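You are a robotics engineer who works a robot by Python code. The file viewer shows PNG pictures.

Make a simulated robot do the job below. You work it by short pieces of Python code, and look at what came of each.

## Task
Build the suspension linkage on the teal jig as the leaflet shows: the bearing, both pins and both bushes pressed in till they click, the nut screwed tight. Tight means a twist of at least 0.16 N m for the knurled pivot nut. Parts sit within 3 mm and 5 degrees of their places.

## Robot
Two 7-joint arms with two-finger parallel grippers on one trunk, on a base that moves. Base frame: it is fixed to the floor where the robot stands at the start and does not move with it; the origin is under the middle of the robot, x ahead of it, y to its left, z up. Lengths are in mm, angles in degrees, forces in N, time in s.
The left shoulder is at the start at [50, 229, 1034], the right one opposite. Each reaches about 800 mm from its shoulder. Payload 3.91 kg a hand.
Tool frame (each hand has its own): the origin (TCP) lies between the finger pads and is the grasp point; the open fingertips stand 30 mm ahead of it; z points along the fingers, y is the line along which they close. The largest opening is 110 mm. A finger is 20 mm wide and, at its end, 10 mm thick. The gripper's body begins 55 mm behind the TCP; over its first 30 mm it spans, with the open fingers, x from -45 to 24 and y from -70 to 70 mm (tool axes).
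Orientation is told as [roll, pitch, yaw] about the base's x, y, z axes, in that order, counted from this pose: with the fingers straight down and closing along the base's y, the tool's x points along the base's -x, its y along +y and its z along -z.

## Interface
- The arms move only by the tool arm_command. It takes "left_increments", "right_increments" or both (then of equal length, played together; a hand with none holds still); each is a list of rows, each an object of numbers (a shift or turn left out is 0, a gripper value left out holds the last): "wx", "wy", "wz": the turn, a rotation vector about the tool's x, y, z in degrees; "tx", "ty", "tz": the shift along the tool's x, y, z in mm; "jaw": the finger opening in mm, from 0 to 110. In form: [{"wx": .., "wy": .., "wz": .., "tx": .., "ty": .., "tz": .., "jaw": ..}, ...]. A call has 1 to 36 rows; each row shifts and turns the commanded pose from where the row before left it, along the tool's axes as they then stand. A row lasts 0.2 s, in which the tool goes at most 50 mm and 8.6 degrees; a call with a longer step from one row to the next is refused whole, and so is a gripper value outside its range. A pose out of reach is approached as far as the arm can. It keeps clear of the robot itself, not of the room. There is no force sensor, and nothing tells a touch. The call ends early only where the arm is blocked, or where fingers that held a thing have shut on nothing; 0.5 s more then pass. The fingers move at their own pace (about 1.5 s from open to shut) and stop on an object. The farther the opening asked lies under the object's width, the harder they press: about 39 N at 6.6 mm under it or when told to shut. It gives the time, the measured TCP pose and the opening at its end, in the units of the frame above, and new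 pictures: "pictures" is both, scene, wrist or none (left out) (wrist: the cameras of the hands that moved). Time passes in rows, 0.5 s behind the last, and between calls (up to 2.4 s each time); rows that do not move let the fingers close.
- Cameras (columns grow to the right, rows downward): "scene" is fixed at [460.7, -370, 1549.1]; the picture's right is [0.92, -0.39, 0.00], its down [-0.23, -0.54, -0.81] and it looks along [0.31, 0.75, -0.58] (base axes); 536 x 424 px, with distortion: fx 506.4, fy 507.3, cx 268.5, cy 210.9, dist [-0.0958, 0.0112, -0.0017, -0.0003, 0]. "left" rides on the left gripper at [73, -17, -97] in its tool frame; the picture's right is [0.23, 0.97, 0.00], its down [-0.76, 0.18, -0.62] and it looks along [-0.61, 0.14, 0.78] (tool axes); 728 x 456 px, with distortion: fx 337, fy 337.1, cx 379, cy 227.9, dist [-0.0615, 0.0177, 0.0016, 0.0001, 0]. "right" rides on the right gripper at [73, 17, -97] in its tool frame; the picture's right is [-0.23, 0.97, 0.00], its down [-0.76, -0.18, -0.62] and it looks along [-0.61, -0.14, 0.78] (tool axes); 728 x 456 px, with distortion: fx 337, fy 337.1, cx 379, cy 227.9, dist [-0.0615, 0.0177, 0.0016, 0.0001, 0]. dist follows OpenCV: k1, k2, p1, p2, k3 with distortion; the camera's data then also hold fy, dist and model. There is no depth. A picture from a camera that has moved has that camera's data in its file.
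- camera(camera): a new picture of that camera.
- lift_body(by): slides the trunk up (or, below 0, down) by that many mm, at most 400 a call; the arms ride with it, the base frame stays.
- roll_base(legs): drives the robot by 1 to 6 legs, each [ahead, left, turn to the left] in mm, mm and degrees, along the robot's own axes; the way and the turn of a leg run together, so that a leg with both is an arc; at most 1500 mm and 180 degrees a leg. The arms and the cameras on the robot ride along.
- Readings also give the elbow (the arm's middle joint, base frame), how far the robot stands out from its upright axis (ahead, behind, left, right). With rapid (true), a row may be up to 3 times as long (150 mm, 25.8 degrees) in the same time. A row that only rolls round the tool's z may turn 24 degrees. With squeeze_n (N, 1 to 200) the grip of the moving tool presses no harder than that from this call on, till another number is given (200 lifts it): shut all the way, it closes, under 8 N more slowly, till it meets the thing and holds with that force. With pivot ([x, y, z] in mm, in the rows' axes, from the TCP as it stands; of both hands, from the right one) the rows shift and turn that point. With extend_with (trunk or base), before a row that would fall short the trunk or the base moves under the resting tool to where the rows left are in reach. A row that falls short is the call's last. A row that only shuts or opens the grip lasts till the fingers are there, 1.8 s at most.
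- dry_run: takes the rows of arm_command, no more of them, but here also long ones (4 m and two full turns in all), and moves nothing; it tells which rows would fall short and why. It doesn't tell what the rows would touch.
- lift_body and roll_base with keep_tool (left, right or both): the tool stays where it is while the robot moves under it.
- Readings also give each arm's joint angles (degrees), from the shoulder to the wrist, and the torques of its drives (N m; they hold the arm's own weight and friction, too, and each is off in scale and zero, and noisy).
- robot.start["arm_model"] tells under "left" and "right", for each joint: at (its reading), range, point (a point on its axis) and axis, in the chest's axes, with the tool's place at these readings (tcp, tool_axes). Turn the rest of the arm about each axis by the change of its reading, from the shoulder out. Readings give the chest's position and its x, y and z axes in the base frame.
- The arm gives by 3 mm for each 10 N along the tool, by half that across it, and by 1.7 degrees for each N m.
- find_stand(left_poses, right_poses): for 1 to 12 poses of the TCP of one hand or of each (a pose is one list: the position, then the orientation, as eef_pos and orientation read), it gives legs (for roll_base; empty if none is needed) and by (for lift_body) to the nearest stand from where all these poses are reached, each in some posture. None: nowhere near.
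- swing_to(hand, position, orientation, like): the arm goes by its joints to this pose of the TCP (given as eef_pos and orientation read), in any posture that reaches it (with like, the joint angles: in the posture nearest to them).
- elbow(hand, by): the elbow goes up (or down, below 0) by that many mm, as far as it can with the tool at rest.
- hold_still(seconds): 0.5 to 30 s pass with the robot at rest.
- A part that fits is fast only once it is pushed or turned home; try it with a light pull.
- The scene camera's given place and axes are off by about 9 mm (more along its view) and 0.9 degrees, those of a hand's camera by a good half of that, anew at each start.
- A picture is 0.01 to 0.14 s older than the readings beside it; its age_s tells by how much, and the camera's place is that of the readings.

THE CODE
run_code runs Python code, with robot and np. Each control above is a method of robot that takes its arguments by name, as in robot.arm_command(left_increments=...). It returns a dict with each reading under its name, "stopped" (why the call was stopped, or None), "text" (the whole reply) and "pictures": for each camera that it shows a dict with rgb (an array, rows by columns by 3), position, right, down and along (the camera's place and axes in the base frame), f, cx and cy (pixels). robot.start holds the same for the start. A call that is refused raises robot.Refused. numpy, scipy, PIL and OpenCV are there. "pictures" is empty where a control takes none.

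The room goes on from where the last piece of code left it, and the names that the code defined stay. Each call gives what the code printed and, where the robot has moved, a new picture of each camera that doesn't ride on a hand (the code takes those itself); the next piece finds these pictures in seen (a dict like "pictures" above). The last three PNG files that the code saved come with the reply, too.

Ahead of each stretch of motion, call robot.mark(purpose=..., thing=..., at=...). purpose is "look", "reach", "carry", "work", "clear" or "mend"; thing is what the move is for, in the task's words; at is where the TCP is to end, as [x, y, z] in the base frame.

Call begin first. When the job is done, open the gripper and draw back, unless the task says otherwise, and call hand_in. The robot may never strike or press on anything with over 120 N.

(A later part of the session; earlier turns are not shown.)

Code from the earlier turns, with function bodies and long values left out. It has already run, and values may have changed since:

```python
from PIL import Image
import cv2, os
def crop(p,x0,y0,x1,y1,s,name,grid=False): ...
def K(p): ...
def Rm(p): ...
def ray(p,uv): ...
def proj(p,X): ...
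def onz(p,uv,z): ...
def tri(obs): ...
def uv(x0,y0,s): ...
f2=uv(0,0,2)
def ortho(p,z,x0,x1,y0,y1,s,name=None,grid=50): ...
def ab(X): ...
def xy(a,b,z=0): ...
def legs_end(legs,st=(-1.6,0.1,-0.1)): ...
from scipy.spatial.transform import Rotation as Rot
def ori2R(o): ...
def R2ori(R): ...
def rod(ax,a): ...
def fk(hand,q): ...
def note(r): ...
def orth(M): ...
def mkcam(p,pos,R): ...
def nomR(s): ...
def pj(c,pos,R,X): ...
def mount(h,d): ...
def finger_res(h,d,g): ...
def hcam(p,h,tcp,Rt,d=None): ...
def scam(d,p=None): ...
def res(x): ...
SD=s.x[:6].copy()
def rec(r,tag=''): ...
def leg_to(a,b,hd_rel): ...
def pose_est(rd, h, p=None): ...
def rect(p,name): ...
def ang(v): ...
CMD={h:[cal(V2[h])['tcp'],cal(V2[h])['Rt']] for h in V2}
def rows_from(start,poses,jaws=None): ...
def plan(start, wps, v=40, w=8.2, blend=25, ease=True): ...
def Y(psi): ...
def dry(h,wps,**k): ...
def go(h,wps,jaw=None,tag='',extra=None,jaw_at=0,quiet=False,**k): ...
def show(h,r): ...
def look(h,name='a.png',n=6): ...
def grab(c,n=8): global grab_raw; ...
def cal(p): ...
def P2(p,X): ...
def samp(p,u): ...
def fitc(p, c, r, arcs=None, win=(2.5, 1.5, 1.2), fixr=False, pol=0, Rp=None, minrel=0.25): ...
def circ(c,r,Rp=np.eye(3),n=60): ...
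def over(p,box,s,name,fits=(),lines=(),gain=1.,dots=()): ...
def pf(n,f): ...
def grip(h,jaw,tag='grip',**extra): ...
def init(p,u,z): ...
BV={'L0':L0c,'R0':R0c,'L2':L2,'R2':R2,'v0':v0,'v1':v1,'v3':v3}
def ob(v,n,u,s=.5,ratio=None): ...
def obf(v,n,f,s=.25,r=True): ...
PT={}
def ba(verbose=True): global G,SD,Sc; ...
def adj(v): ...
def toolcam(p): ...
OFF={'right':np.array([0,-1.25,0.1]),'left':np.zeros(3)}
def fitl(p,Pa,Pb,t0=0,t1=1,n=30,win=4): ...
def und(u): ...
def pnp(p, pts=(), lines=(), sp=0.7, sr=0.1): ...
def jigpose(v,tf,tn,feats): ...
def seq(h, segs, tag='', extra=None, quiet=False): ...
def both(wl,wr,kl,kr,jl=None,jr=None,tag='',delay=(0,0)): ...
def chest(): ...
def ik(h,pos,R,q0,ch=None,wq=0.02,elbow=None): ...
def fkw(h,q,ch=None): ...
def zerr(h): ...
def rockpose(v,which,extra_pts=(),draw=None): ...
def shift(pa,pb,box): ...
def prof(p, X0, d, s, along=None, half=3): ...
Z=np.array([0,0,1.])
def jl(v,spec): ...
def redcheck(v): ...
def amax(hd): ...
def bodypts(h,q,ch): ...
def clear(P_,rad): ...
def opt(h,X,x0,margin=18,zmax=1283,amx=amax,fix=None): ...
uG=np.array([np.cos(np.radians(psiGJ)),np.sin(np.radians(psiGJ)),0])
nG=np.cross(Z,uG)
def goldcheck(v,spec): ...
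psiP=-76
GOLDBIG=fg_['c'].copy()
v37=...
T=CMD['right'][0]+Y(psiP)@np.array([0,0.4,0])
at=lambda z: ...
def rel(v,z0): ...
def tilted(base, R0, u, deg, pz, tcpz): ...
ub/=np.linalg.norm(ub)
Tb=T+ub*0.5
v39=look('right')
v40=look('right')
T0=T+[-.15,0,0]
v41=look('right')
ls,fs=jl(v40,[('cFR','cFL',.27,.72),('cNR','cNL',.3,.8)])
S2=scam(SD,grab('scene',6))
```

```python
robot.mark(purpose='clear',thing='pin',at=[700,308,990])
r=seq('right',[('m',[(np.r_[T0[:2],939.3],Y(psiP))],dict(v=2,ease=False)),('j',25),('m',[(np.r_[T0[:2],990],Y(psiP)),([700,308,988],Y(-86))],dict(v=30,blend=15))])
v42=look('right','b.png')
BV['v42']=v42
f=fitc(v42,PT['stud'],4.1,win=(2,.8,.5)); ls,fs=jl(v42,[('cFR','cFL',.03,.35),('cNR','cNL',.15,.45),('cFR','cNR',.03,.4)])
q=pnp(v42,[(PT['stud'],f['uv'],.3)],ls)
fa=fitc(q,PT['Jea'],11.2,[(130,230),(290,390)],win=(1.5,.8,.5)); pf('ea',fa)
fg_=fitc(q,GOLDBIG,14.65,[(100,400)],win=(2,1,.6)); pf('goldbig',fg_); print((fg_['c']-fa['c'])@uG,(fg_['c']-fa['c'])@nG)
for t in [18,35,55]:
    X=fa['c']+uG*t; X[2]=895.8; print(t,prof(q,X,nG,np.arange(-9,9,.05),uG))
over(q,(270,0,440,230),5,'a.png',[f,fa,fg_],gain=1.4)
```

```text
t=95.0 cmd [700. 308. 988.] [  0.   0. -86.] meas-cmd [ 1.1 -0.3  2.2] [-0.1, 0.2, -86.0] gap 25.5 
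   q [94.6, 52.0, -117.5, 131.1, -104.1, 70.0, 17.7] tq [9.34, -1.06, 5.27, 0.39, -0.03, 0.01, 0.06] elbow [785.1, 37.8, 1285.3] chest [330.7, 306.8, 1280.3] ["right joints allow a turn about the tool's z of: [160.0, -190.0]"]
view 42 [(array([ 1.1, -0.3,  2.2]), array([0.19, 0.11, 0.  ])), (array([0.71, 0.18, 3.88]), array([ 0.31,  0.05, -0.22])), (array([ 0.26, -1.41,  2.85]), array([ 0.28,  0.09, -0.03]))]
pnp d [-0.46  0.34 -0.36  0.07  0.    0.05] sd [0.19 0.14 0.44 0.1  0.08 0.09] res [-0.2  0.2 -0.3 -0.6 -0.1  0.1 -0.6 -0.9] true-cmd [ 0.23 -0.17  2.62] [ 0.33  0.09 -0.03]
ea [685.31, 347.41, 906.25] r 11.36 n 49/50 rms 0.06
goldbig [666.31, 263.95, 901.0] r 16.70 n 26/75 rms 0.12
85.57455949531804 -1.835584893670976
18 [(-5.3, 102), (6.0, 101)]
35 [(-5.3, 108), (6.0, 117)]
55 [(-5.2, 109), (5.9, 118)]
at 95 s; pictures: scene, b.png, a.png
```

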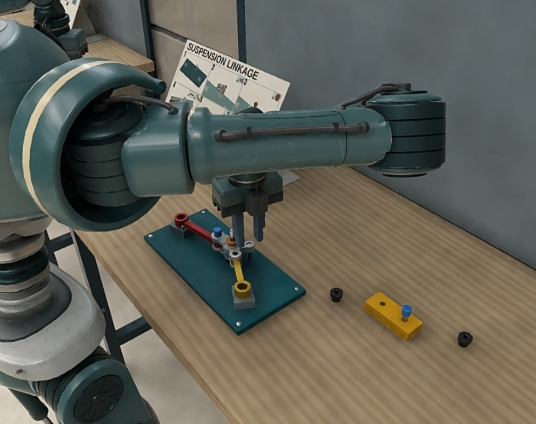

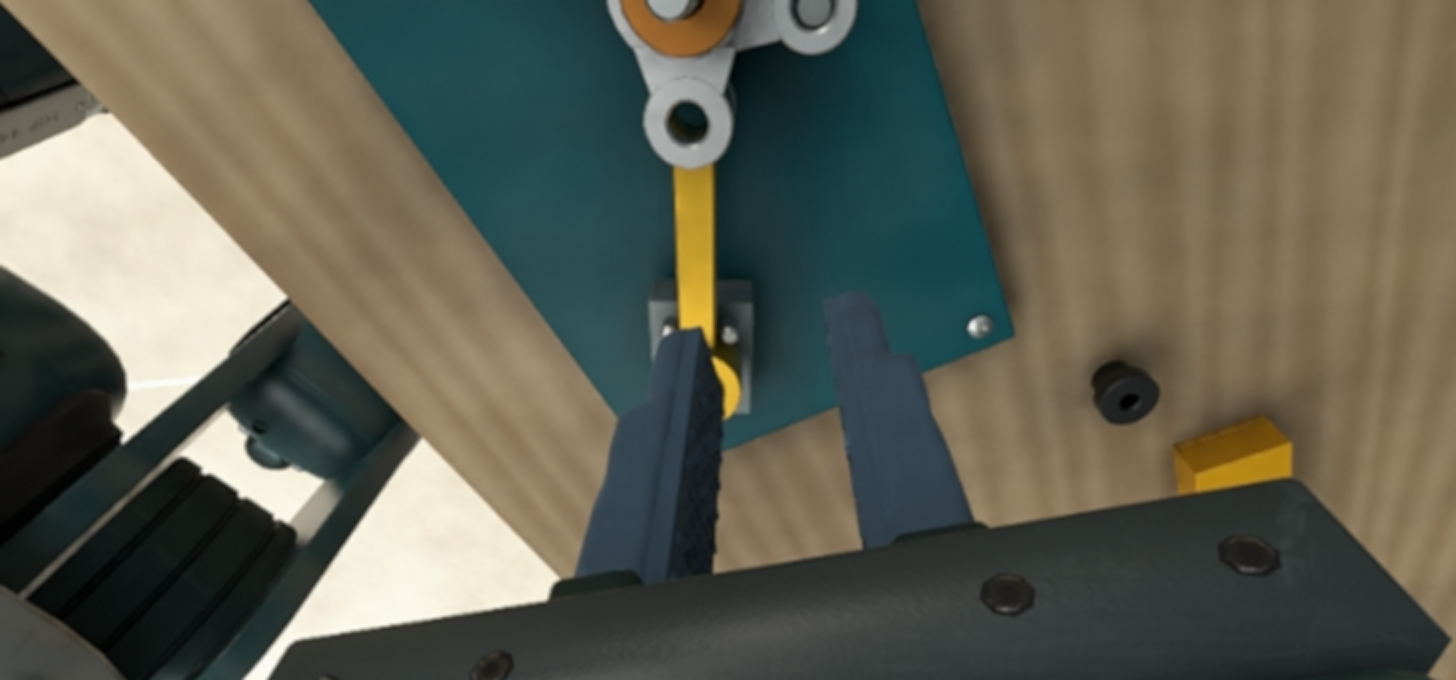

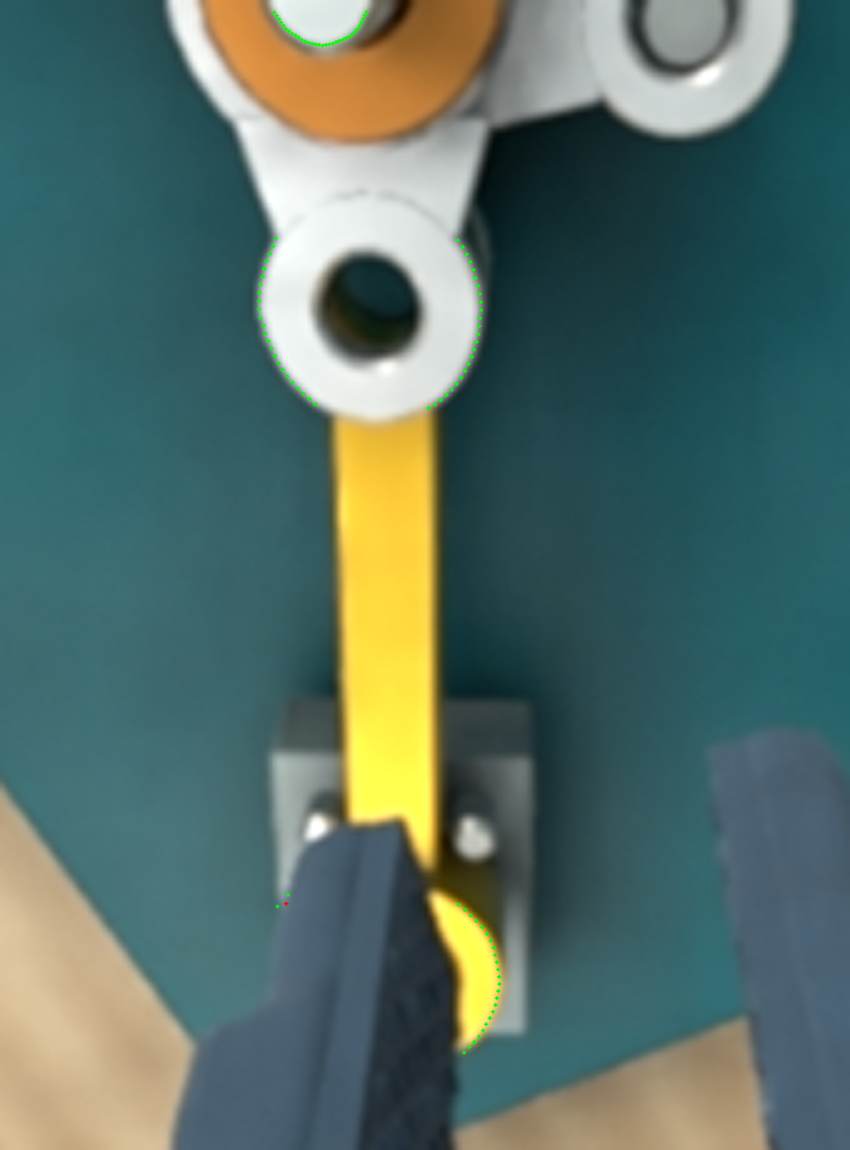

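```python
FA=fa['c'].copy(); pf('goldbig',fitc(q,GOLDBIG,14.65,[(-55,35)],win=(2,1,.6),fixr=True))
psiP=-97
robot.mark(purpose='reach',thing='pin',at=[908.5,103.5,918.6])
r=seq('right',[('m',[([908.5,103.5,972],Y(psiP)),([908.5,103.5,944],Y(psiP))],dict(v=40,blend=30)),('m',[([908.5,103.5,918.6],Y(psiP))],dict(v=12,ease=False))])
v43=look('right',None)
t=toolcam(v43); fh=fitc(t,[0,0,18.6],7.6,[(100,260)],win=(2.5,1,.6)); pf('head',fh); fb_=fitc(t,[0,0,32.4],7.6,[(-80,80)],win=(2,1,.6)); pf('headbot',fb_); fo=fitc(t,[0,0,48.6],5.9,[(-80,80)],win=(1.5,.6,.5),pol=1); pf('hole',fo)
over(t,(320,90,460,260),6,'a.png',[fh,fb_,fo],gain=1.4)
if np.hypot(*fh['c'][:2])<2: r=grip('right',0)
```

```text
goldbig [668.52, 263.73, 901.0] r 14.65 n 22/23 rms 0.15
t=98.0 cmd [908.5 103.5 918.6] [  0.   0. -97.] meas-cmd [-0.7 -0.1  1.7] [0.2, 0.0, -97.1] gap 25.5 
   q [91.8, 75.3, -124.0, 92.5, -91.2, 57.6, -34.9] tq [7.91, -0.45, 5.78, -0.42, -0.17, -0.09, 0.1] elbow [723.5, -72.2, 1270.6] chest [330.8, 306.9, 1280.8] ["right joints allow a turn about the tool's z of: [200.0, -130.0]"]
view 43 [(array([-0.7, -0.1,  1.7]), array([-0.02, -0.2 , -0.1 ])), (array([-0.39,  0.68,  3.65]), array([ 0.02, -0.21, -0.05])), (array([-1.37, -0.82,  2.78]), array([ 0.04, -0.17, -0.04]))]
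head [0.21, 0.27, 18.6] r 7.94 n 40/40 rms 0.09
headbot [-0.38, 0.15, 32.4] r 7.72 n 39/40 rms 0.06
hole [-0.63, -0.1, 48.6] r 5.87 n 40/40 rms 0.09
t=98.8 cmd [908.5 103.5 918.6] [  0.   0. -97.] meas-cmd [-0.8 -0.1  1.8] [0.2, 0.0, -97.1] gap 14.5 
   q [91.8, 75.3, -124.0, 92.5, -91.2, 57.6, -34.9] tq [7.77, -0.84, 5.74, -0.73, -0.13, -0.06, 0.05] elbow [723.5, -72.2, 1270.6] chest [330.7, 306.9, 1280.8] ["right joints allow a turn about the tool's z of: [200.0, -130.0]"]
at 99 s; pictures: scene, a.png
```

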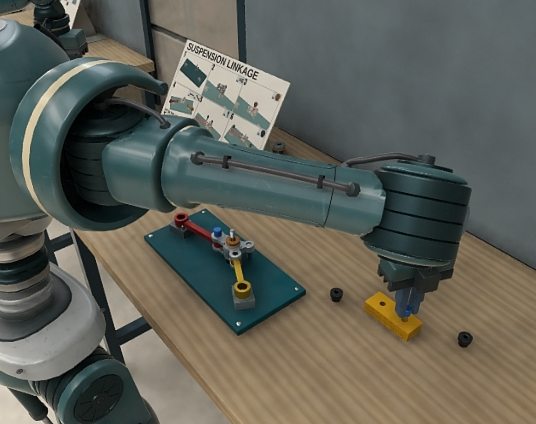

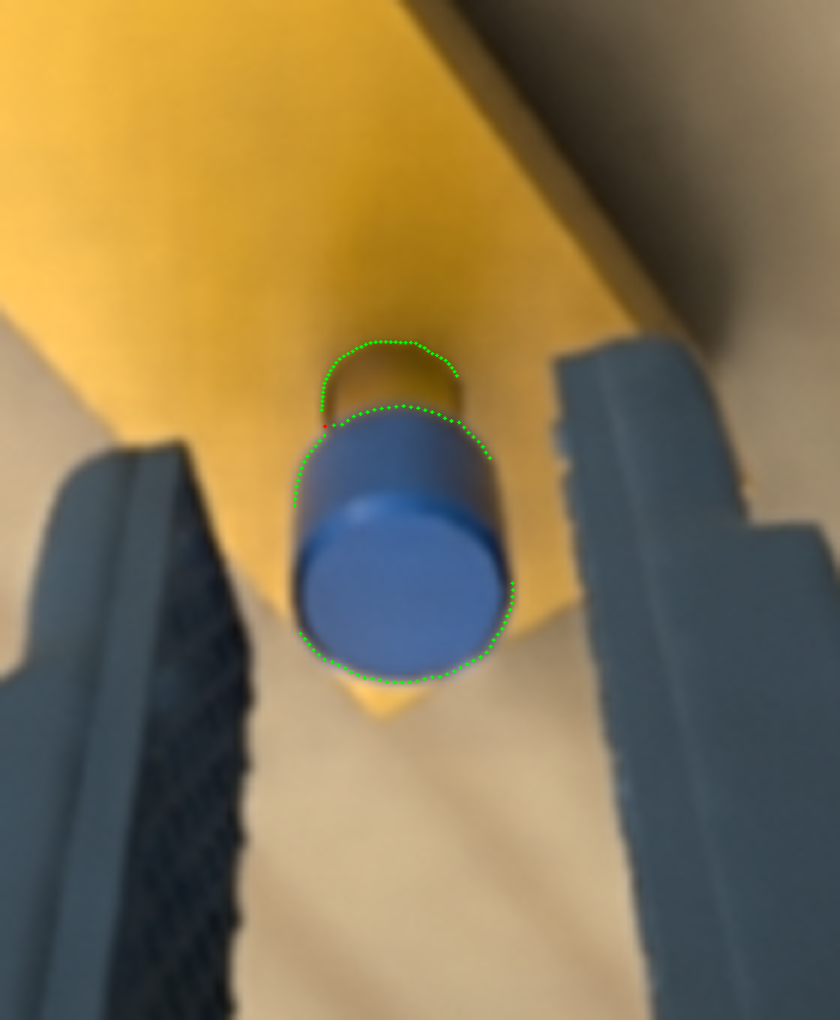

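```python
zt=v43['tcp'][2]; IHP=fitc(t,[0,0,zt-900.9],7.8,[(100,260)],win=(2.5,1,.6))['c']; print(zt,IHP, fitc(t,[0,0,zt-887.2],7.6,[(-80,80)],win=(2,1,.6))['c'],fitc(t,[-.5,0,zt-871],5.9,[(-80,80)],win=(1.5,.6,.5),pol=1)['c'])
IHP=np.array([-0.9,0.05,zt-901.2]); OFF['right']=np.array([0,-0.1,2.2])
T=FA-Y(psiP)@IHP-OFF['right']; T[2]=978
robot.mark(purpose='carry',thing='pin',at=[float(T[0]),float(T[1]),940])
c=CMD['right'][0]
wps=[(c+[0,0,60],Y(psiP)),(T+[25,-28,28],Y(psiP)),(T+[0,0,14],Y(psiP)),(T,Y(psiP))]
r=seq('right',[('m',[(c+[0,0,24],Y(psiP))],dict(v=9,ease=False)),('m',wps,dict(v=32))])
v44=look('right')
ls,fs=jl(v44,[('cFR','cFL',.03,.5),('cNR','cNL',.2,.6)]); f=fitc(v44,PT['stud'],4.1,win=(2,.8,.5))
q=pnp(v44,[(PT['stud'],f['uv'],.3)],ls)
fa=fitc(q,FA,11.3,[(130,200),(-20,40)],win=(1.5,.8,.5),fixr=True); pf('ea',fa); fo=fitc(q,fa['c'],5.9,[(10,160)],win=(.8,.5),fixr=True); pf('hole',fo)
hole=q['Rt'].T@(fa['c']-q['tcp']); print('hole in tool',np.round(hole,2).tolist(),np.round(q['Rt'].T@(FA-q['tcp']),2).tolist())
t=toolcam(v44); over(t,(350,90,420,210),9,'b.png',[fa,fo],lines=[circ(IHP,7.6),circ(IHP+[0,0,14],7.7),circ(IHP+[0,0,46.5],4.7),circ(hole,6)],gain=1.4)
```

```text
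921.3075482551743 [-0.9  0.1 20.4] [-1.3 -0.  34.1] [-1.5 -0.3 50.3]
t=102.6 cmd [685.4 348.4 978. ] [  0.   0. -97.] meas-cmd [-1.   0.8  2.2] [0.2, 0.0, -97.1] gap 14.5 
   q [91.9, 41.4, -116.4, 126.7, -104.6, 69.3, 35.5] tq [9.96, 0.17, 5.55, 0.9, -0.16, -0.13, 0.03] elbow [798.3, 96.0, 1280.1] chest [331.3, 305.8, 1280.5] ["right joints allow a turn about the tool's z of: [140.0, -210.0]"]
view 44 [(array([-0.97,  0.8 ,  2.2 ]), array([-0.02, -0.2 , -0.1 ])), (array([-0.64, -0.04,  0.43]), array([-0.05, -0.15, -0.22])), (array([0.18, 0.76, 2.  ]), array([-0.03, -0.29, -0.02]))]
pnp d [-1.07  0.32  0.34  0.03 -0.09  0.05] sd [0.17 0.21 0.51 0.1  0.09 0.09] res [-0.9  0.4 -0.5 -1.2 -0.6 -0.3] true-cmd [-1.55  0.82  1.88] [ 0.   -0.3  -0.07]
ea [684.94, 347.5, 906.25] r 11.30 n 29/33 rms 0.08
hole [684.59, 347.06, 906.25] r 5.90 n 38/38 rms 0.11
hole in tool [-1.62, 0.94, 73.64] [-1.68, 1.32, 73.64]
at 103 s; pictures: scene, a.png, b.png
```

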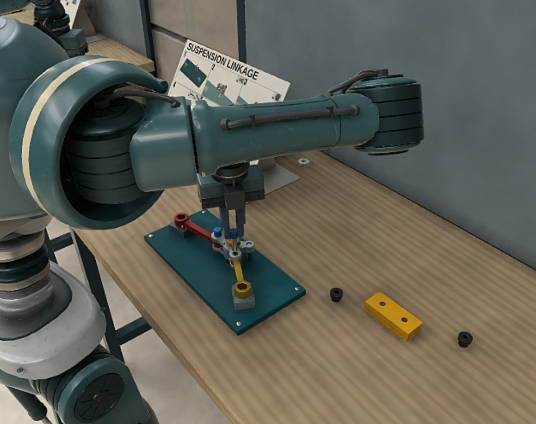

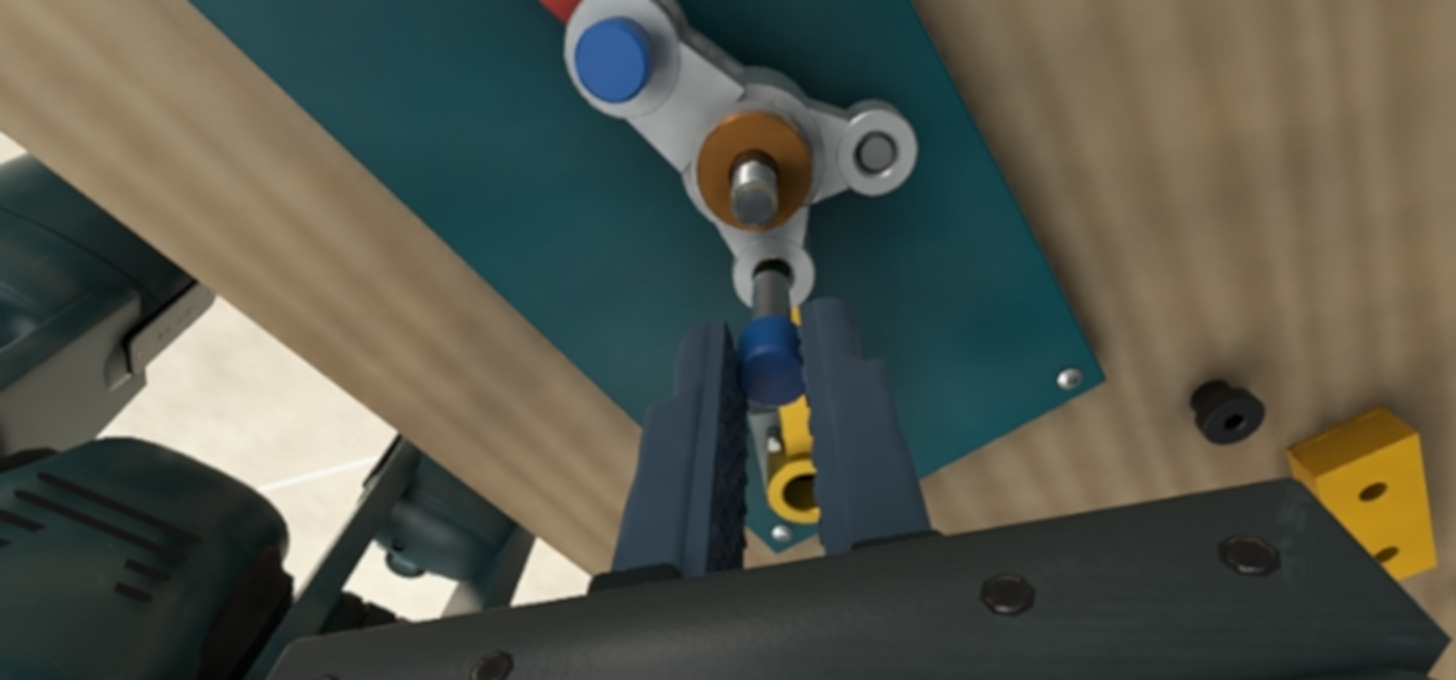

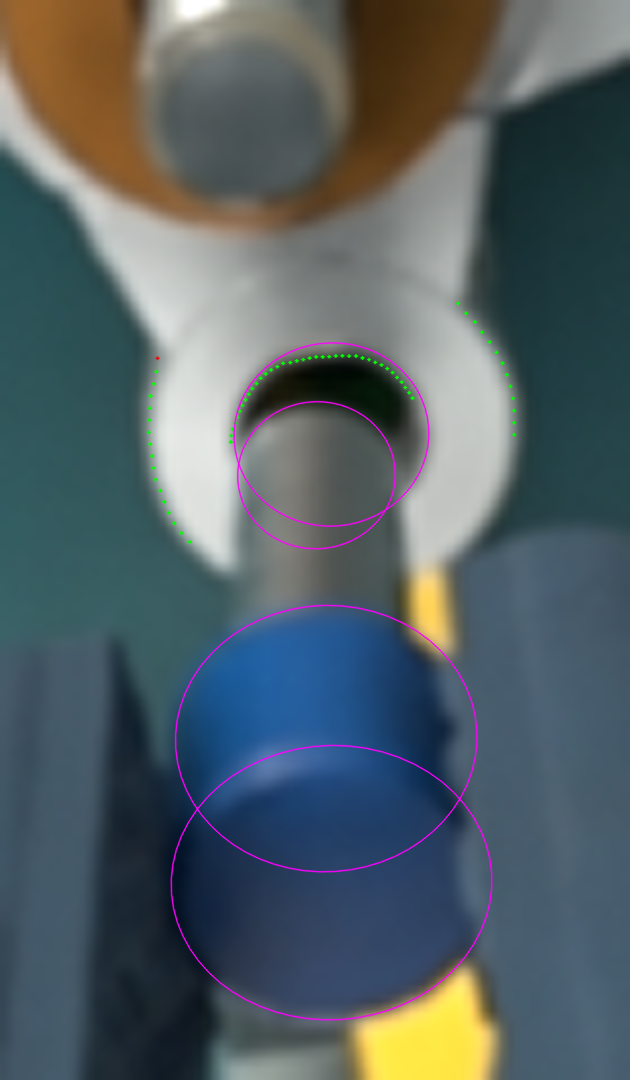

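```python
T=CMD['right'][0]+Y(psiP)@np.array([-0.15,0.6,0])
ua=FA-PT['Jhub']; ua[2]=0; ua/=np.linalg.norm(ua)
r=go('right',[tilted(T,Y(psiP),ua,.6,906,974),tilted(T,Y(psiP),ua,.7,904,964)],v=4.5,blend=1); ze=zerr('right'); print(ze)
if ze<4:
    r=go('right',[tilted(T,Y(psiP),ua,1.0,904,950)],v=5); ze=zerr('right'); print(ze)
    if ze<4.5:
        robot.mark(purpose='work',thing='pin',at=[float(T[0]),float(T[1]),940])
        Tb=T+ua*.5
        r=go('right',[tilted(Tb,Y(psiP),ua,2.3,903,944),tilted(Tb,Y(psiP),ua,2.3,903,936)],v=2.5,ease=False); ze=zerr('right'); print(ze)
        if ze<9: r=go('right',[tilted(Tb,Y(psiP),ua,2.3,903,929)],v=2.5,ease=False); ze=zerr('right'); print(ze)
v45=look('right')
crop(v45,300,20,500,240,4,'b.png'); print('head shift',shift(v44,v45,(372,167,402,200)))
S2=scam(SD,grab('scene',6)); over(S2,(205,215,270,280),14,'c.png',gain=1.3)
```

```text
t=103.9 cmd [685.8 347.5 964. ] [  0.    0.7 -97. ] meas-cmd [0.6 1.2 2.8] [-0.3, 0.6, -97.2] gap 14.5 
   q [90.1, 41.9, -117.2, 125.7, -106.8, 67.6, 34.8] tq [9.88, 0.25, 5.57, 0.3, -0.26, -0.06, 0.08] elbow [801.0, 91.5, 1273.5] chest [331.1, 305.9, 1280.5] ["right joints allow a turn about the tool's z of: [140.0, -210.0]"]
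2.0248676198146995
t=105.1 cmd [685.8 347.4 950. ] [  0.1   1.  -97. ] meas-cmd [-0.7  0.2  2.2] [0.0, 1.1, -97.1] gap 14.5 
   q [88.3, 41.6, -118.0, 124.9, -109.4, 66.4, 35.4] tq [9.08, 0.13, 4.87, 0.65, -0.35, -0.29, 0.1] elbow [796.0, 92.3, 1265.0] chest [330.9, 305.8, 1280.5] ["right joints allow a turn about the tool's z of: [140.0, -210.0]"]
2.2131924004828534
t=106.5 cmd [685.6 346.4 936. ] [  0.1   2.3 -97. ] meas-cmd [-1.2  0.   5.1] [0.2, 2.0, -97.0] gap 14.5 
   q [86.4, 41.8, -118.7, 124.3, -112.4, 64.9, 35.8] tq [8.4, -0.31, 4.21, -0.65, -0.77, -0.26, 0.09] elbow [796.7, 90.0, 1257.4] chest [330.5, 307.1, 1282.0] ["right joints allow a turn about the tool's z of: [140.0, -220.0]"]
5.083070157976181
t=107.3 cmd [685.7 346.7 929. ] [  0.1   2.3 -97. ] meas-cmd [-0.8 -1.   8.6] [0.5, 1.9, -97.1] gap 14.5 
   q [86.0, 41.5, -118.7, 124.0, -113.1, 65.0, 36.2] tq [5.25, -1.35, 2.56, -1.25, -0.72, -0.97, 0.06] elbow [798.7, 94.3, 1254.7] chest [330.0, 306.6, 1282.2] ["right joints allow a turn about the tool's z of: [140.0, -220.0]"]
9.3720863008258
view 45 [(array([-0.77, -0.96,  8.62]), array([-0.44, -0.31, -0.12])), (array([ 0.68,  0.89, 10.12]), array([-0.3, -0.4, -0.1])), (array([-1.38, -1.31,  9.73]), array([-0.31, -0.37, -0.05]))]
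head shift [-0.15, 0.6, 0.87]
at 107 s; pictures: scene, a.png, b.png, c.png
```

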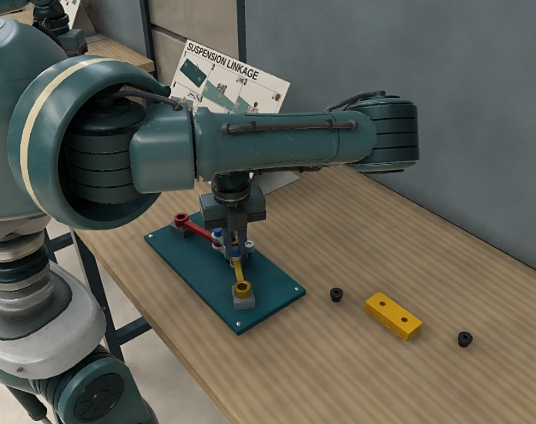

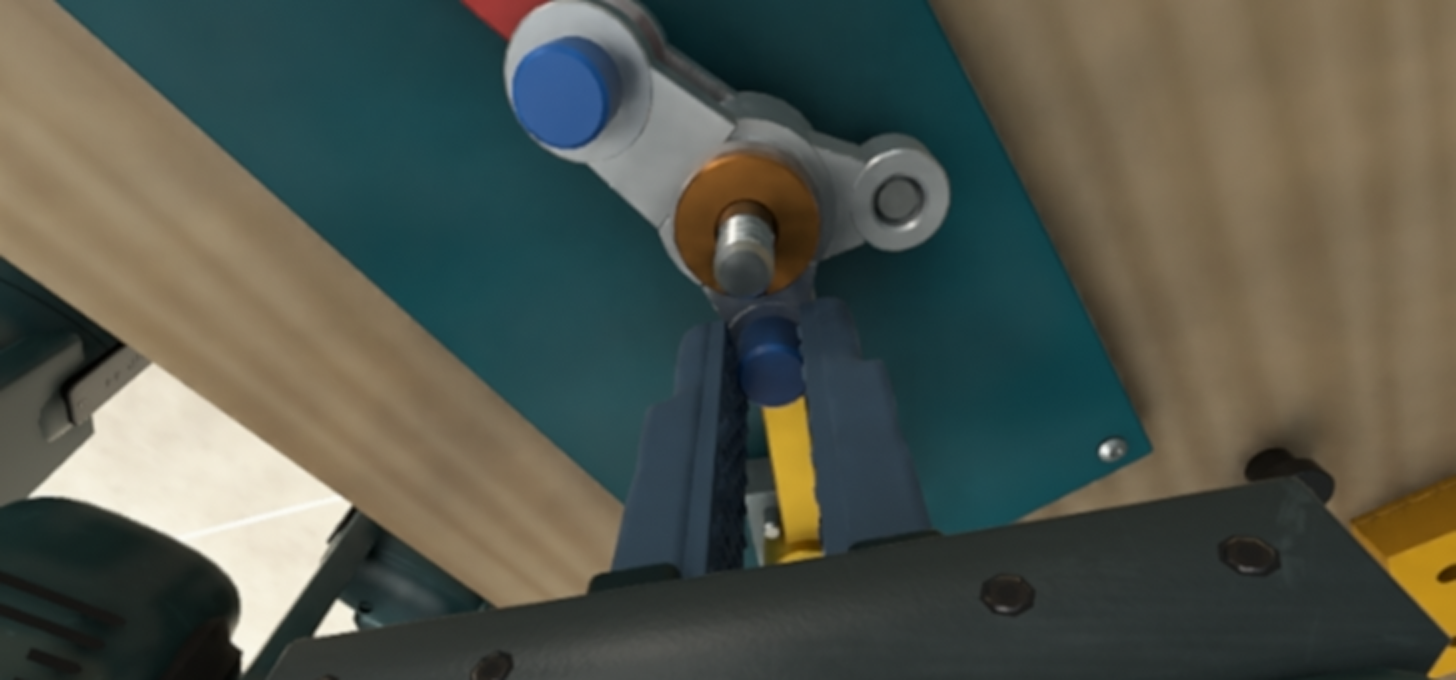

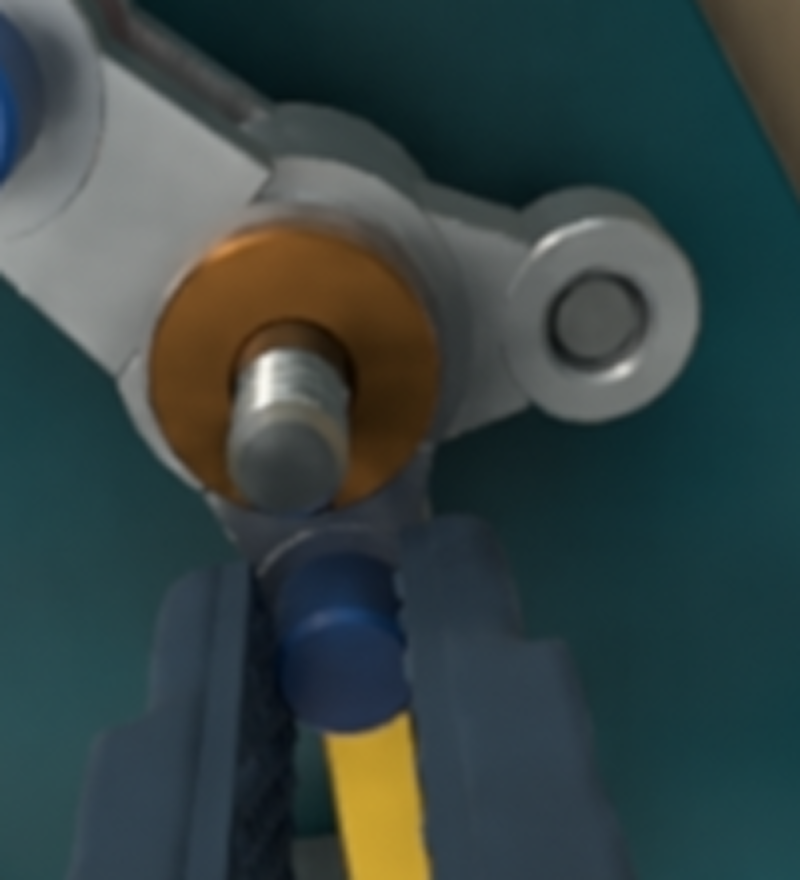

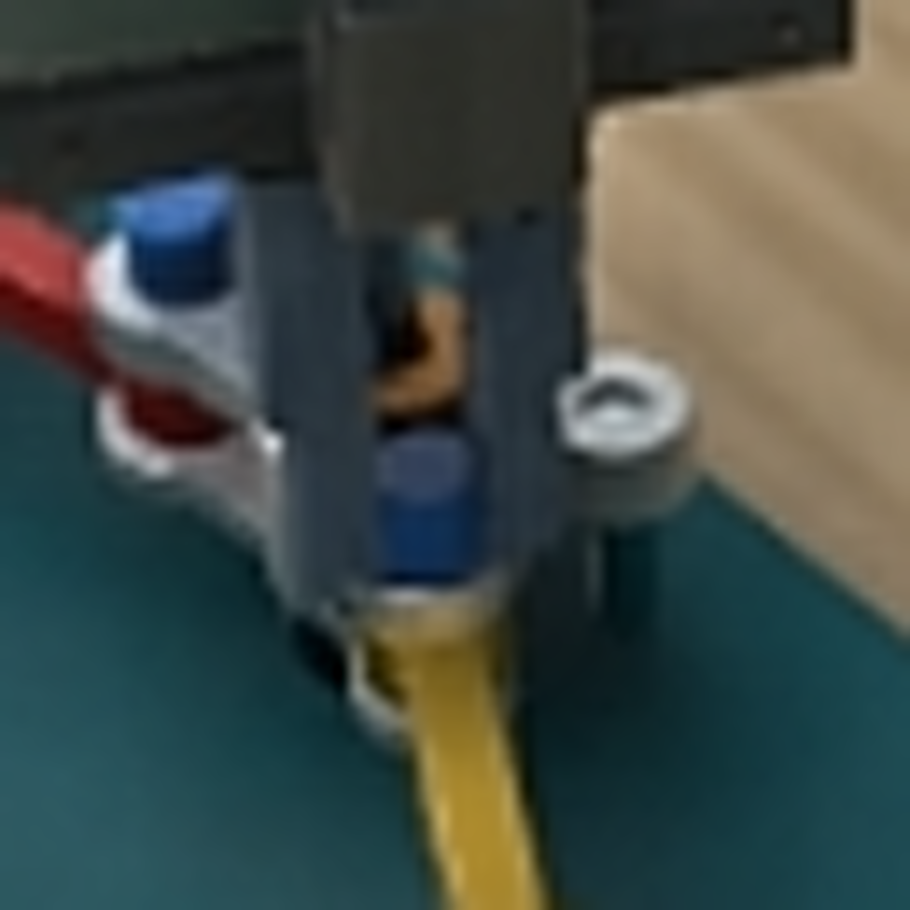

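```python
r=seq('right',[('m',[tilted(Tb,Y(psiP),ua,2.0,903,936),tilted(T,Y(psiP),ua,.6,904,938.5),tilted(T,Y(psiP),ua,.6,904,941.5)],dict(v=4,w=2,blend=.5))]); print(zerr('right'))
v46=look('right')
crop(v46,300,20,500,240,4,'b.png')
for n,bx in dict(head=(372,167,402,200),pin1=(252,26,315,80),tail=(440,64,478,128),stud=(357,120,389,149),screw=(545,215,578,235)).items(): print(n,shift(v45,v46,bx))
```

```text
t=108.6 cmd [685.9 347.8 941.5] [  0.    0.6 -97. ] meas-cmd [1.  1.  1.8] [0.0, 0.2, -97.2] gap 14.5 
   q [86.7, 40.6, -118.0, 123.4, -110.1, 66.5, 35.4] tq [11.41, -0.45, 6.84, 0.57, -0.42, -0.28, 0.01] elbow [795.7, 97.6, 1260.9] chest [330.6, 306.2, 1281.7] ["right joints allow a turn about the tool's z of: [140.0, -210.0]"]
1.8628488936996064
view 46 [(array([1.02, 1.  , 1.8 ]), array([-0.39,  0.09, -0.2 ])), (array([-0.1 ,  0.49,  1.92]), array([-0.28,  0.06, -0.15])), (array([-0.2 , -0.28,  1.37]), array([-0.37, -0.01, -0.1 ]))]
head [-0.11, 0.07, 0.98]
pin1 [0.87, -2.45, 0.97]
tail [0.04, -0.31, 0.98]
stud [0.87, -0.97, 0.93]
screw [-2.82, -6.65, 0.98]
at 109 s; pictures: scene, a.png, b.png
```

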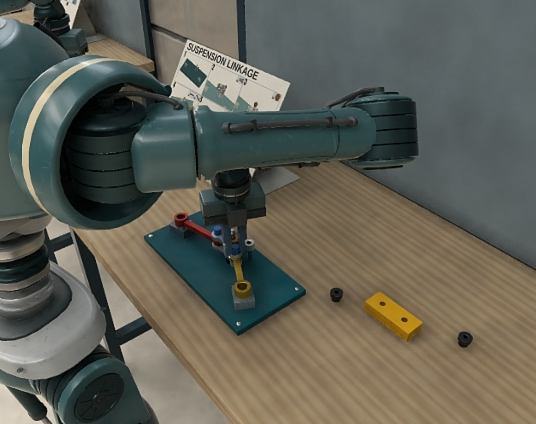

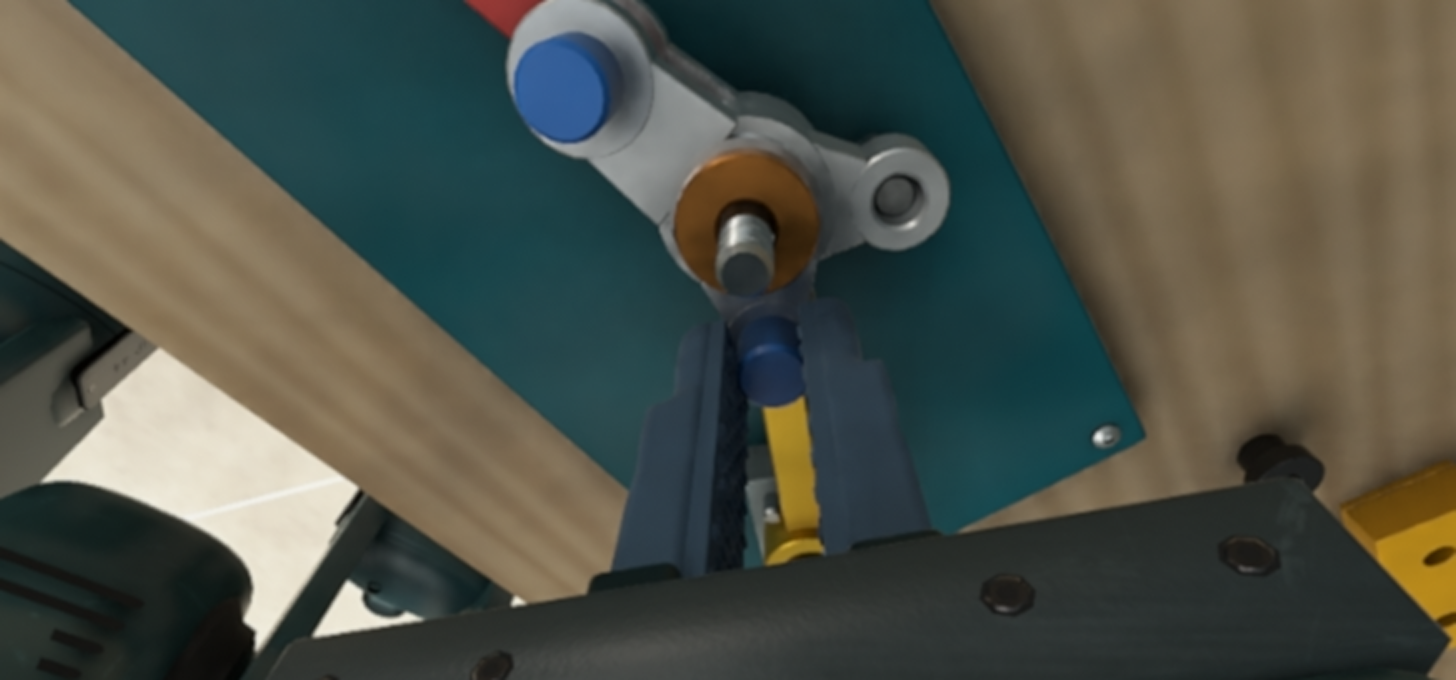

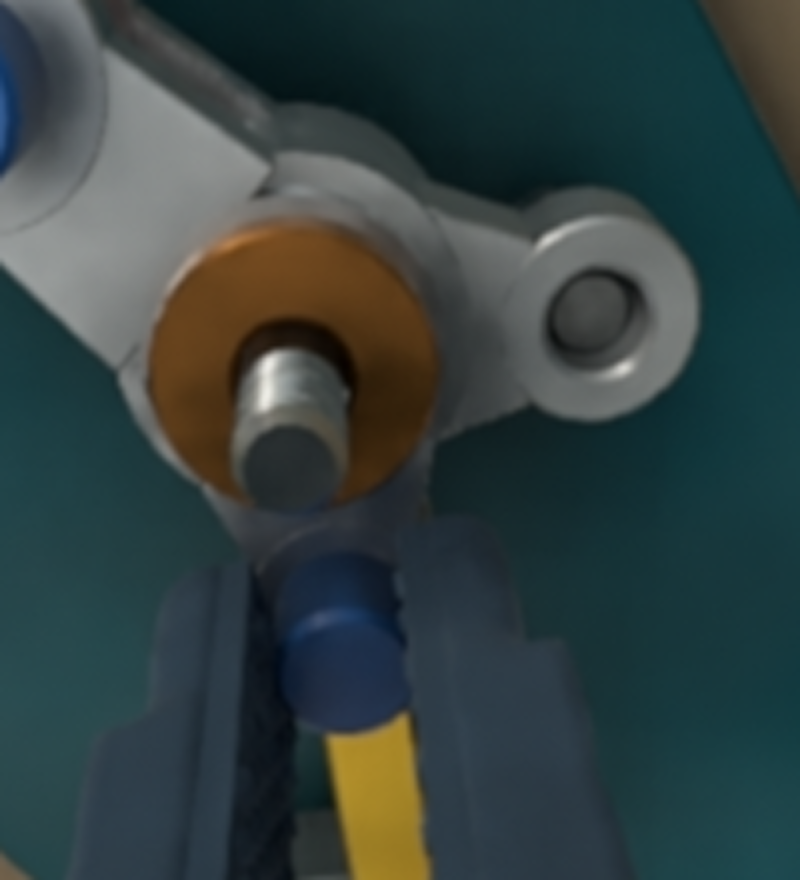

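```python
def edgepts(t,c,r_,arcs):
    f=fitc(t,c,r_,arcs,win=(2,1,.6,.5)); return f
ls,fs=jl(v45,[('cFR','cFL',.03,.5),('cNR','cNL',.25,.6),('cFR','cNR',.03,.3)]); q45=pnp(v45,[(PT['scrFR'],f2(1112,449),.6)],ls)
ls,fs=jl(v46,[('cFR','cFL',.03,.5),('cNR','cNL',.25,.6),('cFR','cNR',.03,.3)]); q46=pnp(v46,[(PT['scrFR'],f2(1106,436),.6)],ls)
t45=toolcam(v45);t46=toolcam(v46); tl=lambda X:q45['Rt'].T@(np.array(X)-q45['tcp'])
items=[('pin1',PT['Jeb']+[0,0,15.5],7.3,None),('eb',PT['Jeb']+[0,0,1.5],13.3,[(-100,-10)]),('flange',PT['Jhub']+[0,0,5.5],13.9,None),('tail',PT['Jet'],10.4,[(20,190)]),('seam',FA,11.4,[(-50,30)])]
fa_=[];fb_=[]
for n,X,r_,arcs in items:
    f1=fitc(t45,tl(X),r_,arcs,win=(2,1,.6,.5),fixr=n in('eb','seam')); f2_=fitc(t46,f1['c'],f1['r'],arcs,win=(1,.6,.5),fixr=n in('eb','seam')); pf(n,f1); pf('   ',f2_); fa_.append(f1); fb_.append(f2_)
for n,c,r_,arcs in [('headtop',IHP+[0,0,.3],7.6,[(140,215)]),('headbot',IHP+[0,0,14],7.6,[(-50,50)])]:
    for v in [v44,v45,v46]: pf(n,fitc(toolcam(v),c,r_,arcs,win=(1,.6,.5),fixr=True))
over(t45,(245,0,485,215),5,'a.png',fa_,gain=1.6);over(t46,(245,0,485,215),5,'b.png',fb_,gain=1.6)
a=np.hstack([cv2.resize(np.clip(v['avg'][135:210,355:415]*2.2,0,255).astype(np.uint8),None,fx=10,fy=10,interpolation=cv2.INTER_CUBIC) for v in [v45,v46]]); Image.fromarray(a).save('c.png')
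```

```text
pnp d [ 0.03  0.64 -0.08  0.05  0.03  0.02] sd [0.28 0.5  0.38 0.1  0.09 0.08] res [-0.2  0.3 -0.4 -0.4 -0.2  0.6 -0.5 -0.4] true-cmd [-0.47  0.18  9.41] [-0.3  -0.33 -0.07]
pnp d [-0.39  0.37 -0.13  0.04  0.04  0.01] sd [0.28 0.49 0.38 0.1  0.1  0.08] res [-0.3  0.2 -0.2 -0.2 -0.2  0.5 -0.5 -0.2] true-cmd [-0.15  0.78  1.57] [-0.31  0.08 -0.14]
pin1 [60.7, -22.37, 16.88] r 7.53 n 48/90 rms 0.10
    [61.48, -21.78, 16.88] r 7.43 n 47/90 rms 0.10
eb [60.29, -21.67, 30.87] r 13.30 n 22/23 rms 0.09
    [60.86, -20.92, 30.87] r 13.30 n 22/23 rms 0.05
flange [29.21, 1.59, 25.97] r 14.17 n 66/90 rms 0.10
    [29.42, 1.66, 25.97] r 14.06 n 62/90 rms 0.10
tail [24.12, 32.38, 37.06] r 10.48 n 42/43 rms 0.06
    [24.28, 32.29, 37.06] r 10.56 n 43/43 rms 0.08
seam [-1.52, 0.37, 32.14] r 11.40 n 18/20 rms 0.09
    [-1.02, 0.42, 32.14] r 11.40 n 13/20 rms 0.06
headtop [-1.17, 0.21, 20.41] r 7.60 n 13/19 rms 0.08
headtop [-1.22, 0.11, 20.41] r 7.60 n 19/19 rms 0.06
headtop [-1.27, -0.02, 20.41] r 7.60 n 18/19 rms 0.05
headbot [-0.99, -0.1, 34.11] r 7.60 n 22/25 rms 0.08
headbot [-1.07, -0.06, 34.11] r 7.60 n 22/25 rms 0.11
headbot [-0.97, -0.22, 34.11] r 7.60 n 25/25 rms 0.08
at 109 s; pictures: a.png, b.png, c.png
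```

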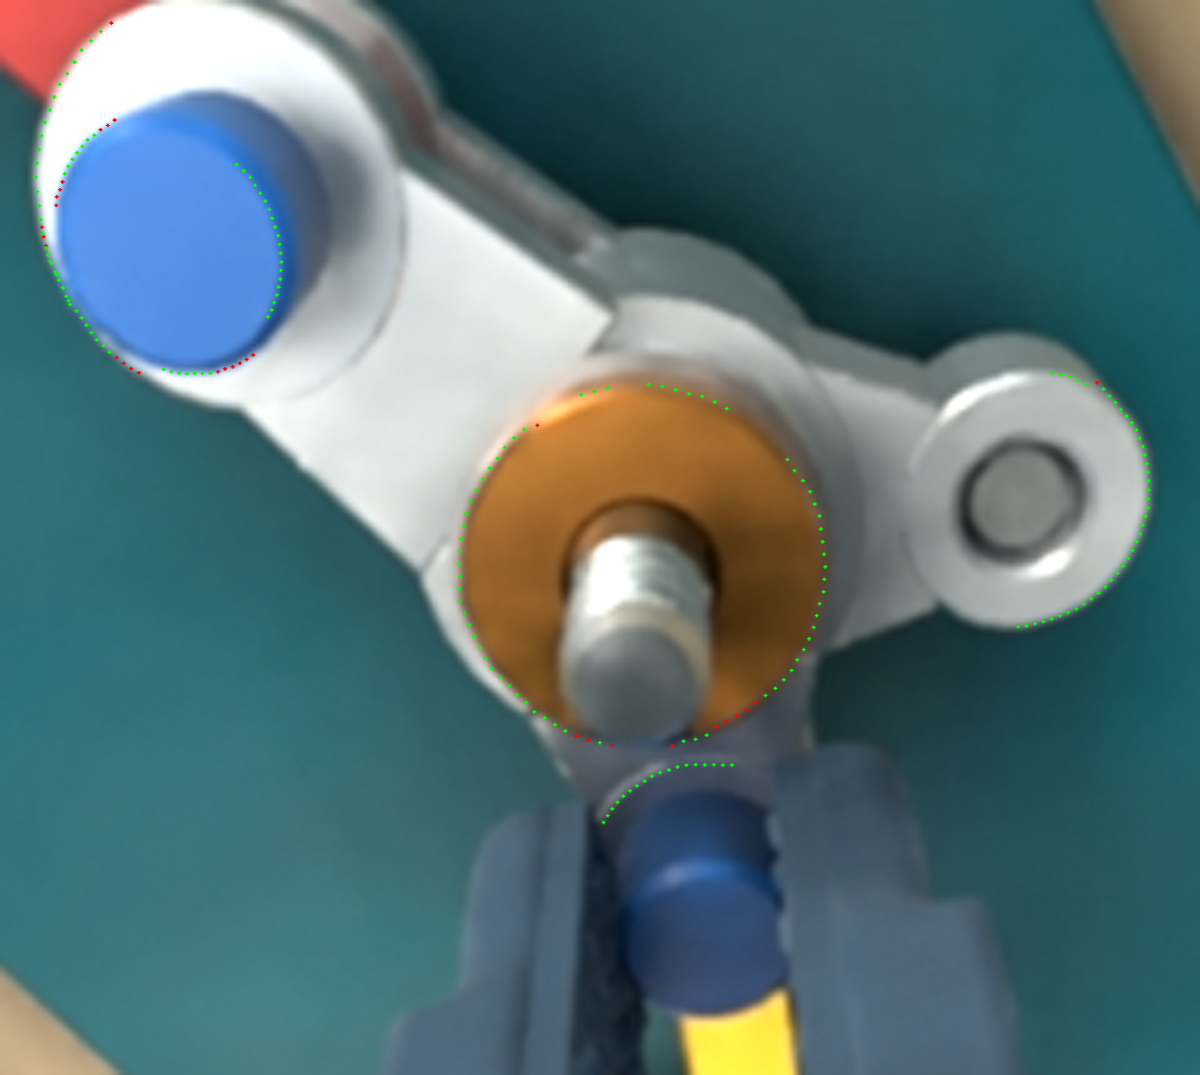

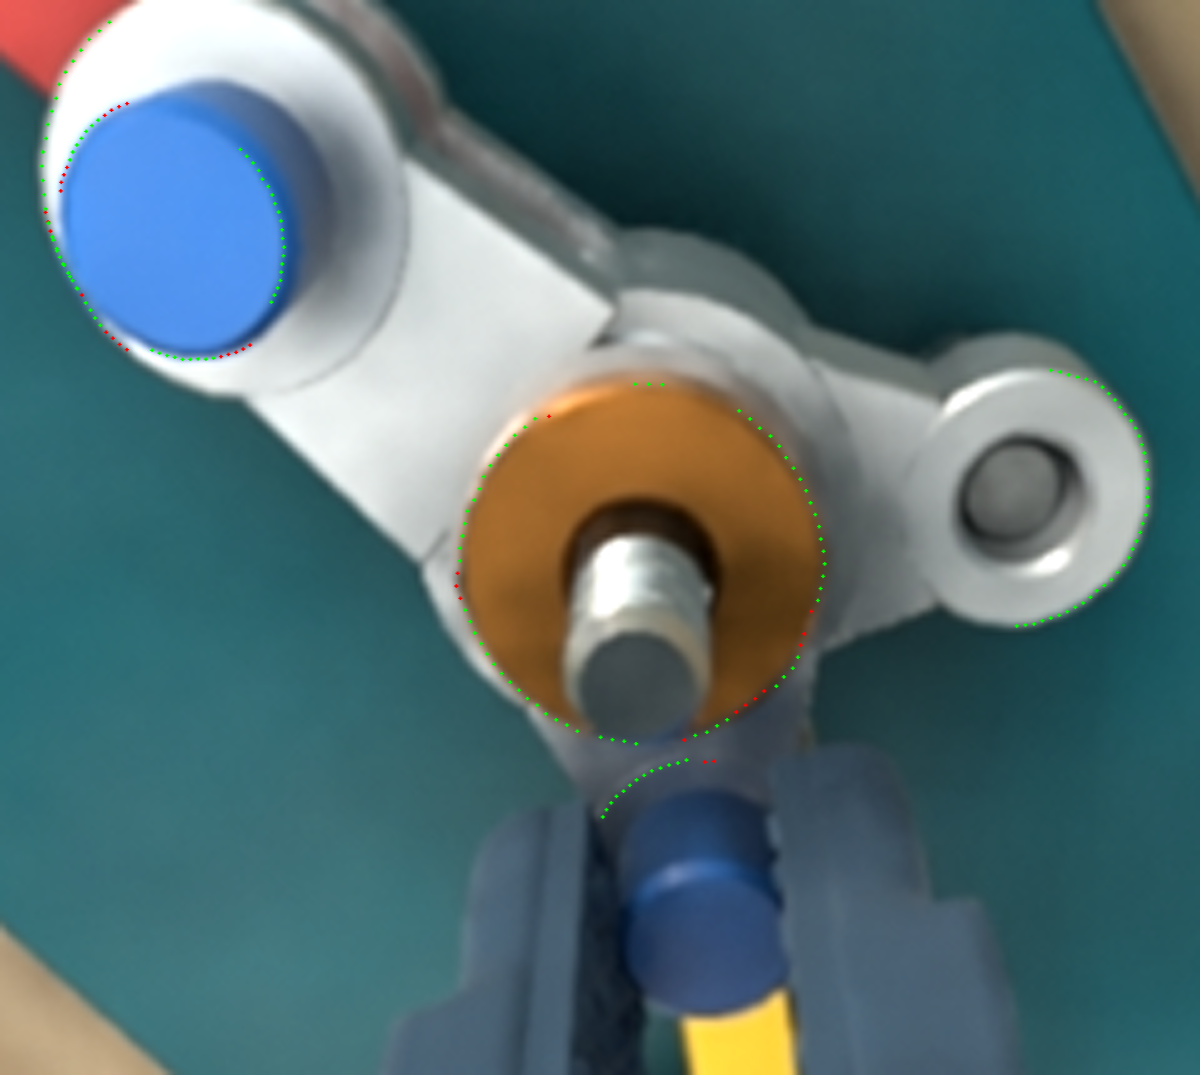

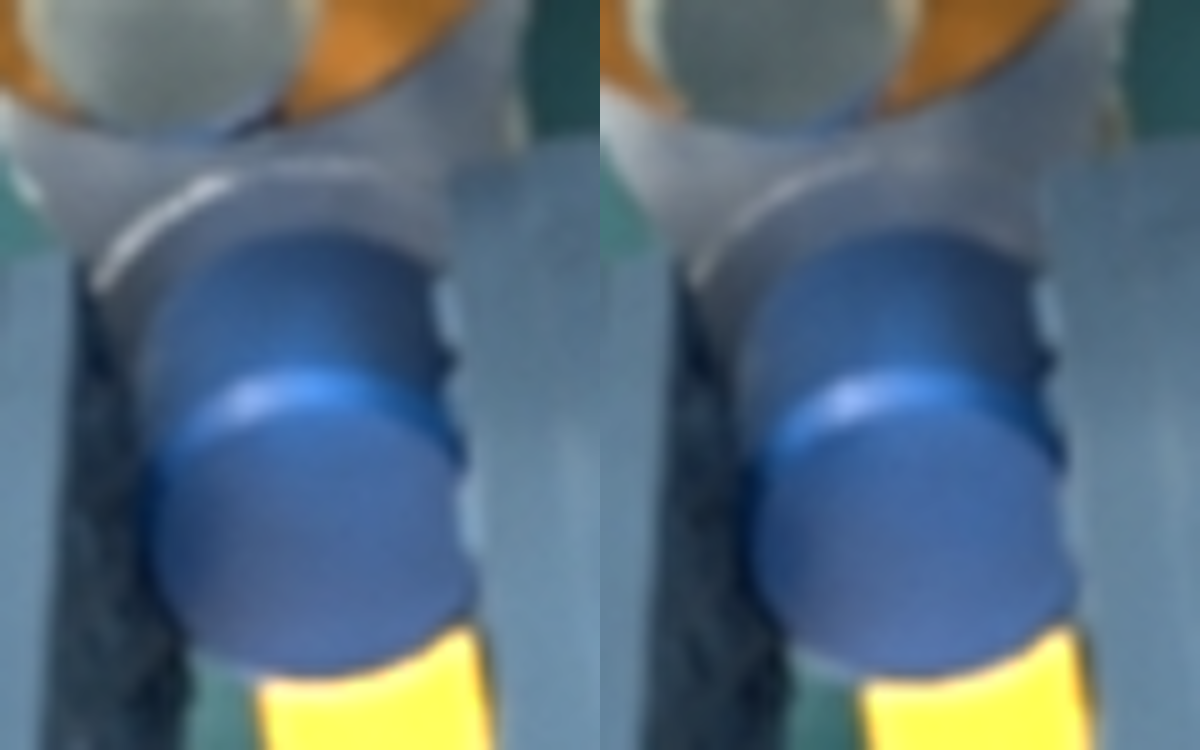

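```python
Cs=[CMD['right'][0].copy(),CMD['right'][1].copy()]
ud=np.array([np.cos(np.radians(115)),np.sin(np.radians(115)),0]); Q=Rot.from_rotvec(np.cross(Z,ud)*np.radians(1.8)).as_matrix(); piv=Cs[0]-[0,0,45]
P1=piv+Q@(Cs[0]-piv)
r=seq('right',[('m',[(P1,Q@Cs[1]),(P1+[0,0,2],Q@Cs[1])],dict(v=1.5,w=1,blend=.2,ease=False))]); print(zerr('right'))
v47=look('right')
t47=toolcam(v47)
for (n,X,r_,arcs),f1 in zip(items,fa_):
    f2_=fitc(t47,f1['c'],f1['r'],arcs,win=(2,1,.6,.5),fixr=n in('eb','seam')); print(n,np.round(f2_['c']-f1['c'],2).tolist(),round(f2_['r']/f1['r'],3))
a=np.hstack([cv2.resize(np.clip(v['avg'][135:210,355:415]*2.2,0,255).astype(np.uint8),None,fx=10,fy=10,interpolation=cv2.INTER_CUBIC) for v in [v45,v47]]); Image.fromarray(a).save('c.png')
over(t47,(245,0,485,215),5,'b.png',gain=1.6)
```

```text
t=109.7 cmd [685.3 349.1 943.5] [  1.   -0.9 -97. ] meas-cmd [ 0.3 -0.3  1.3] [0.7, -1.0, -97.2] gap 14.5 
   q [87.0, 39.5, -117.9, 123.1, -109.4, 68.0, 36.0] tq [11.28, 0.25, 6.37, 1.05, -0.22, -0.01, 0.08] elbow [800.0, 105.8, 1256.2] chest [330.6, 306.3, 1281.8] ["right joints allow a turn about the tool's z of: [140.0, -210.0]"]
1.4672801687364654
view 47 [(array([ 0.32, -0.28,  1.32]), array([-0.04,  0.3 , -0.2 ])), (array([ 0.28, -0.28,  1.61]), array([-0.01,  0.27, -0.2 ])), (array([ 0.67, -1.05,  1.54]), array([-0.05,  0.3 , -0.17]))]
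pin1 [0.89, 0.68, 0.0] 0.99
eb [0.59, 0.86, 0.0] 1.0
flange [-0.1, 0.06, 0.0] 0.992
tail [0.14, -0.03, 0.0] 1.002
seam [0.54, -0.9, 0.0] 1.0
at 110 s; pictures: scene, a.png, c.png, b.png
```

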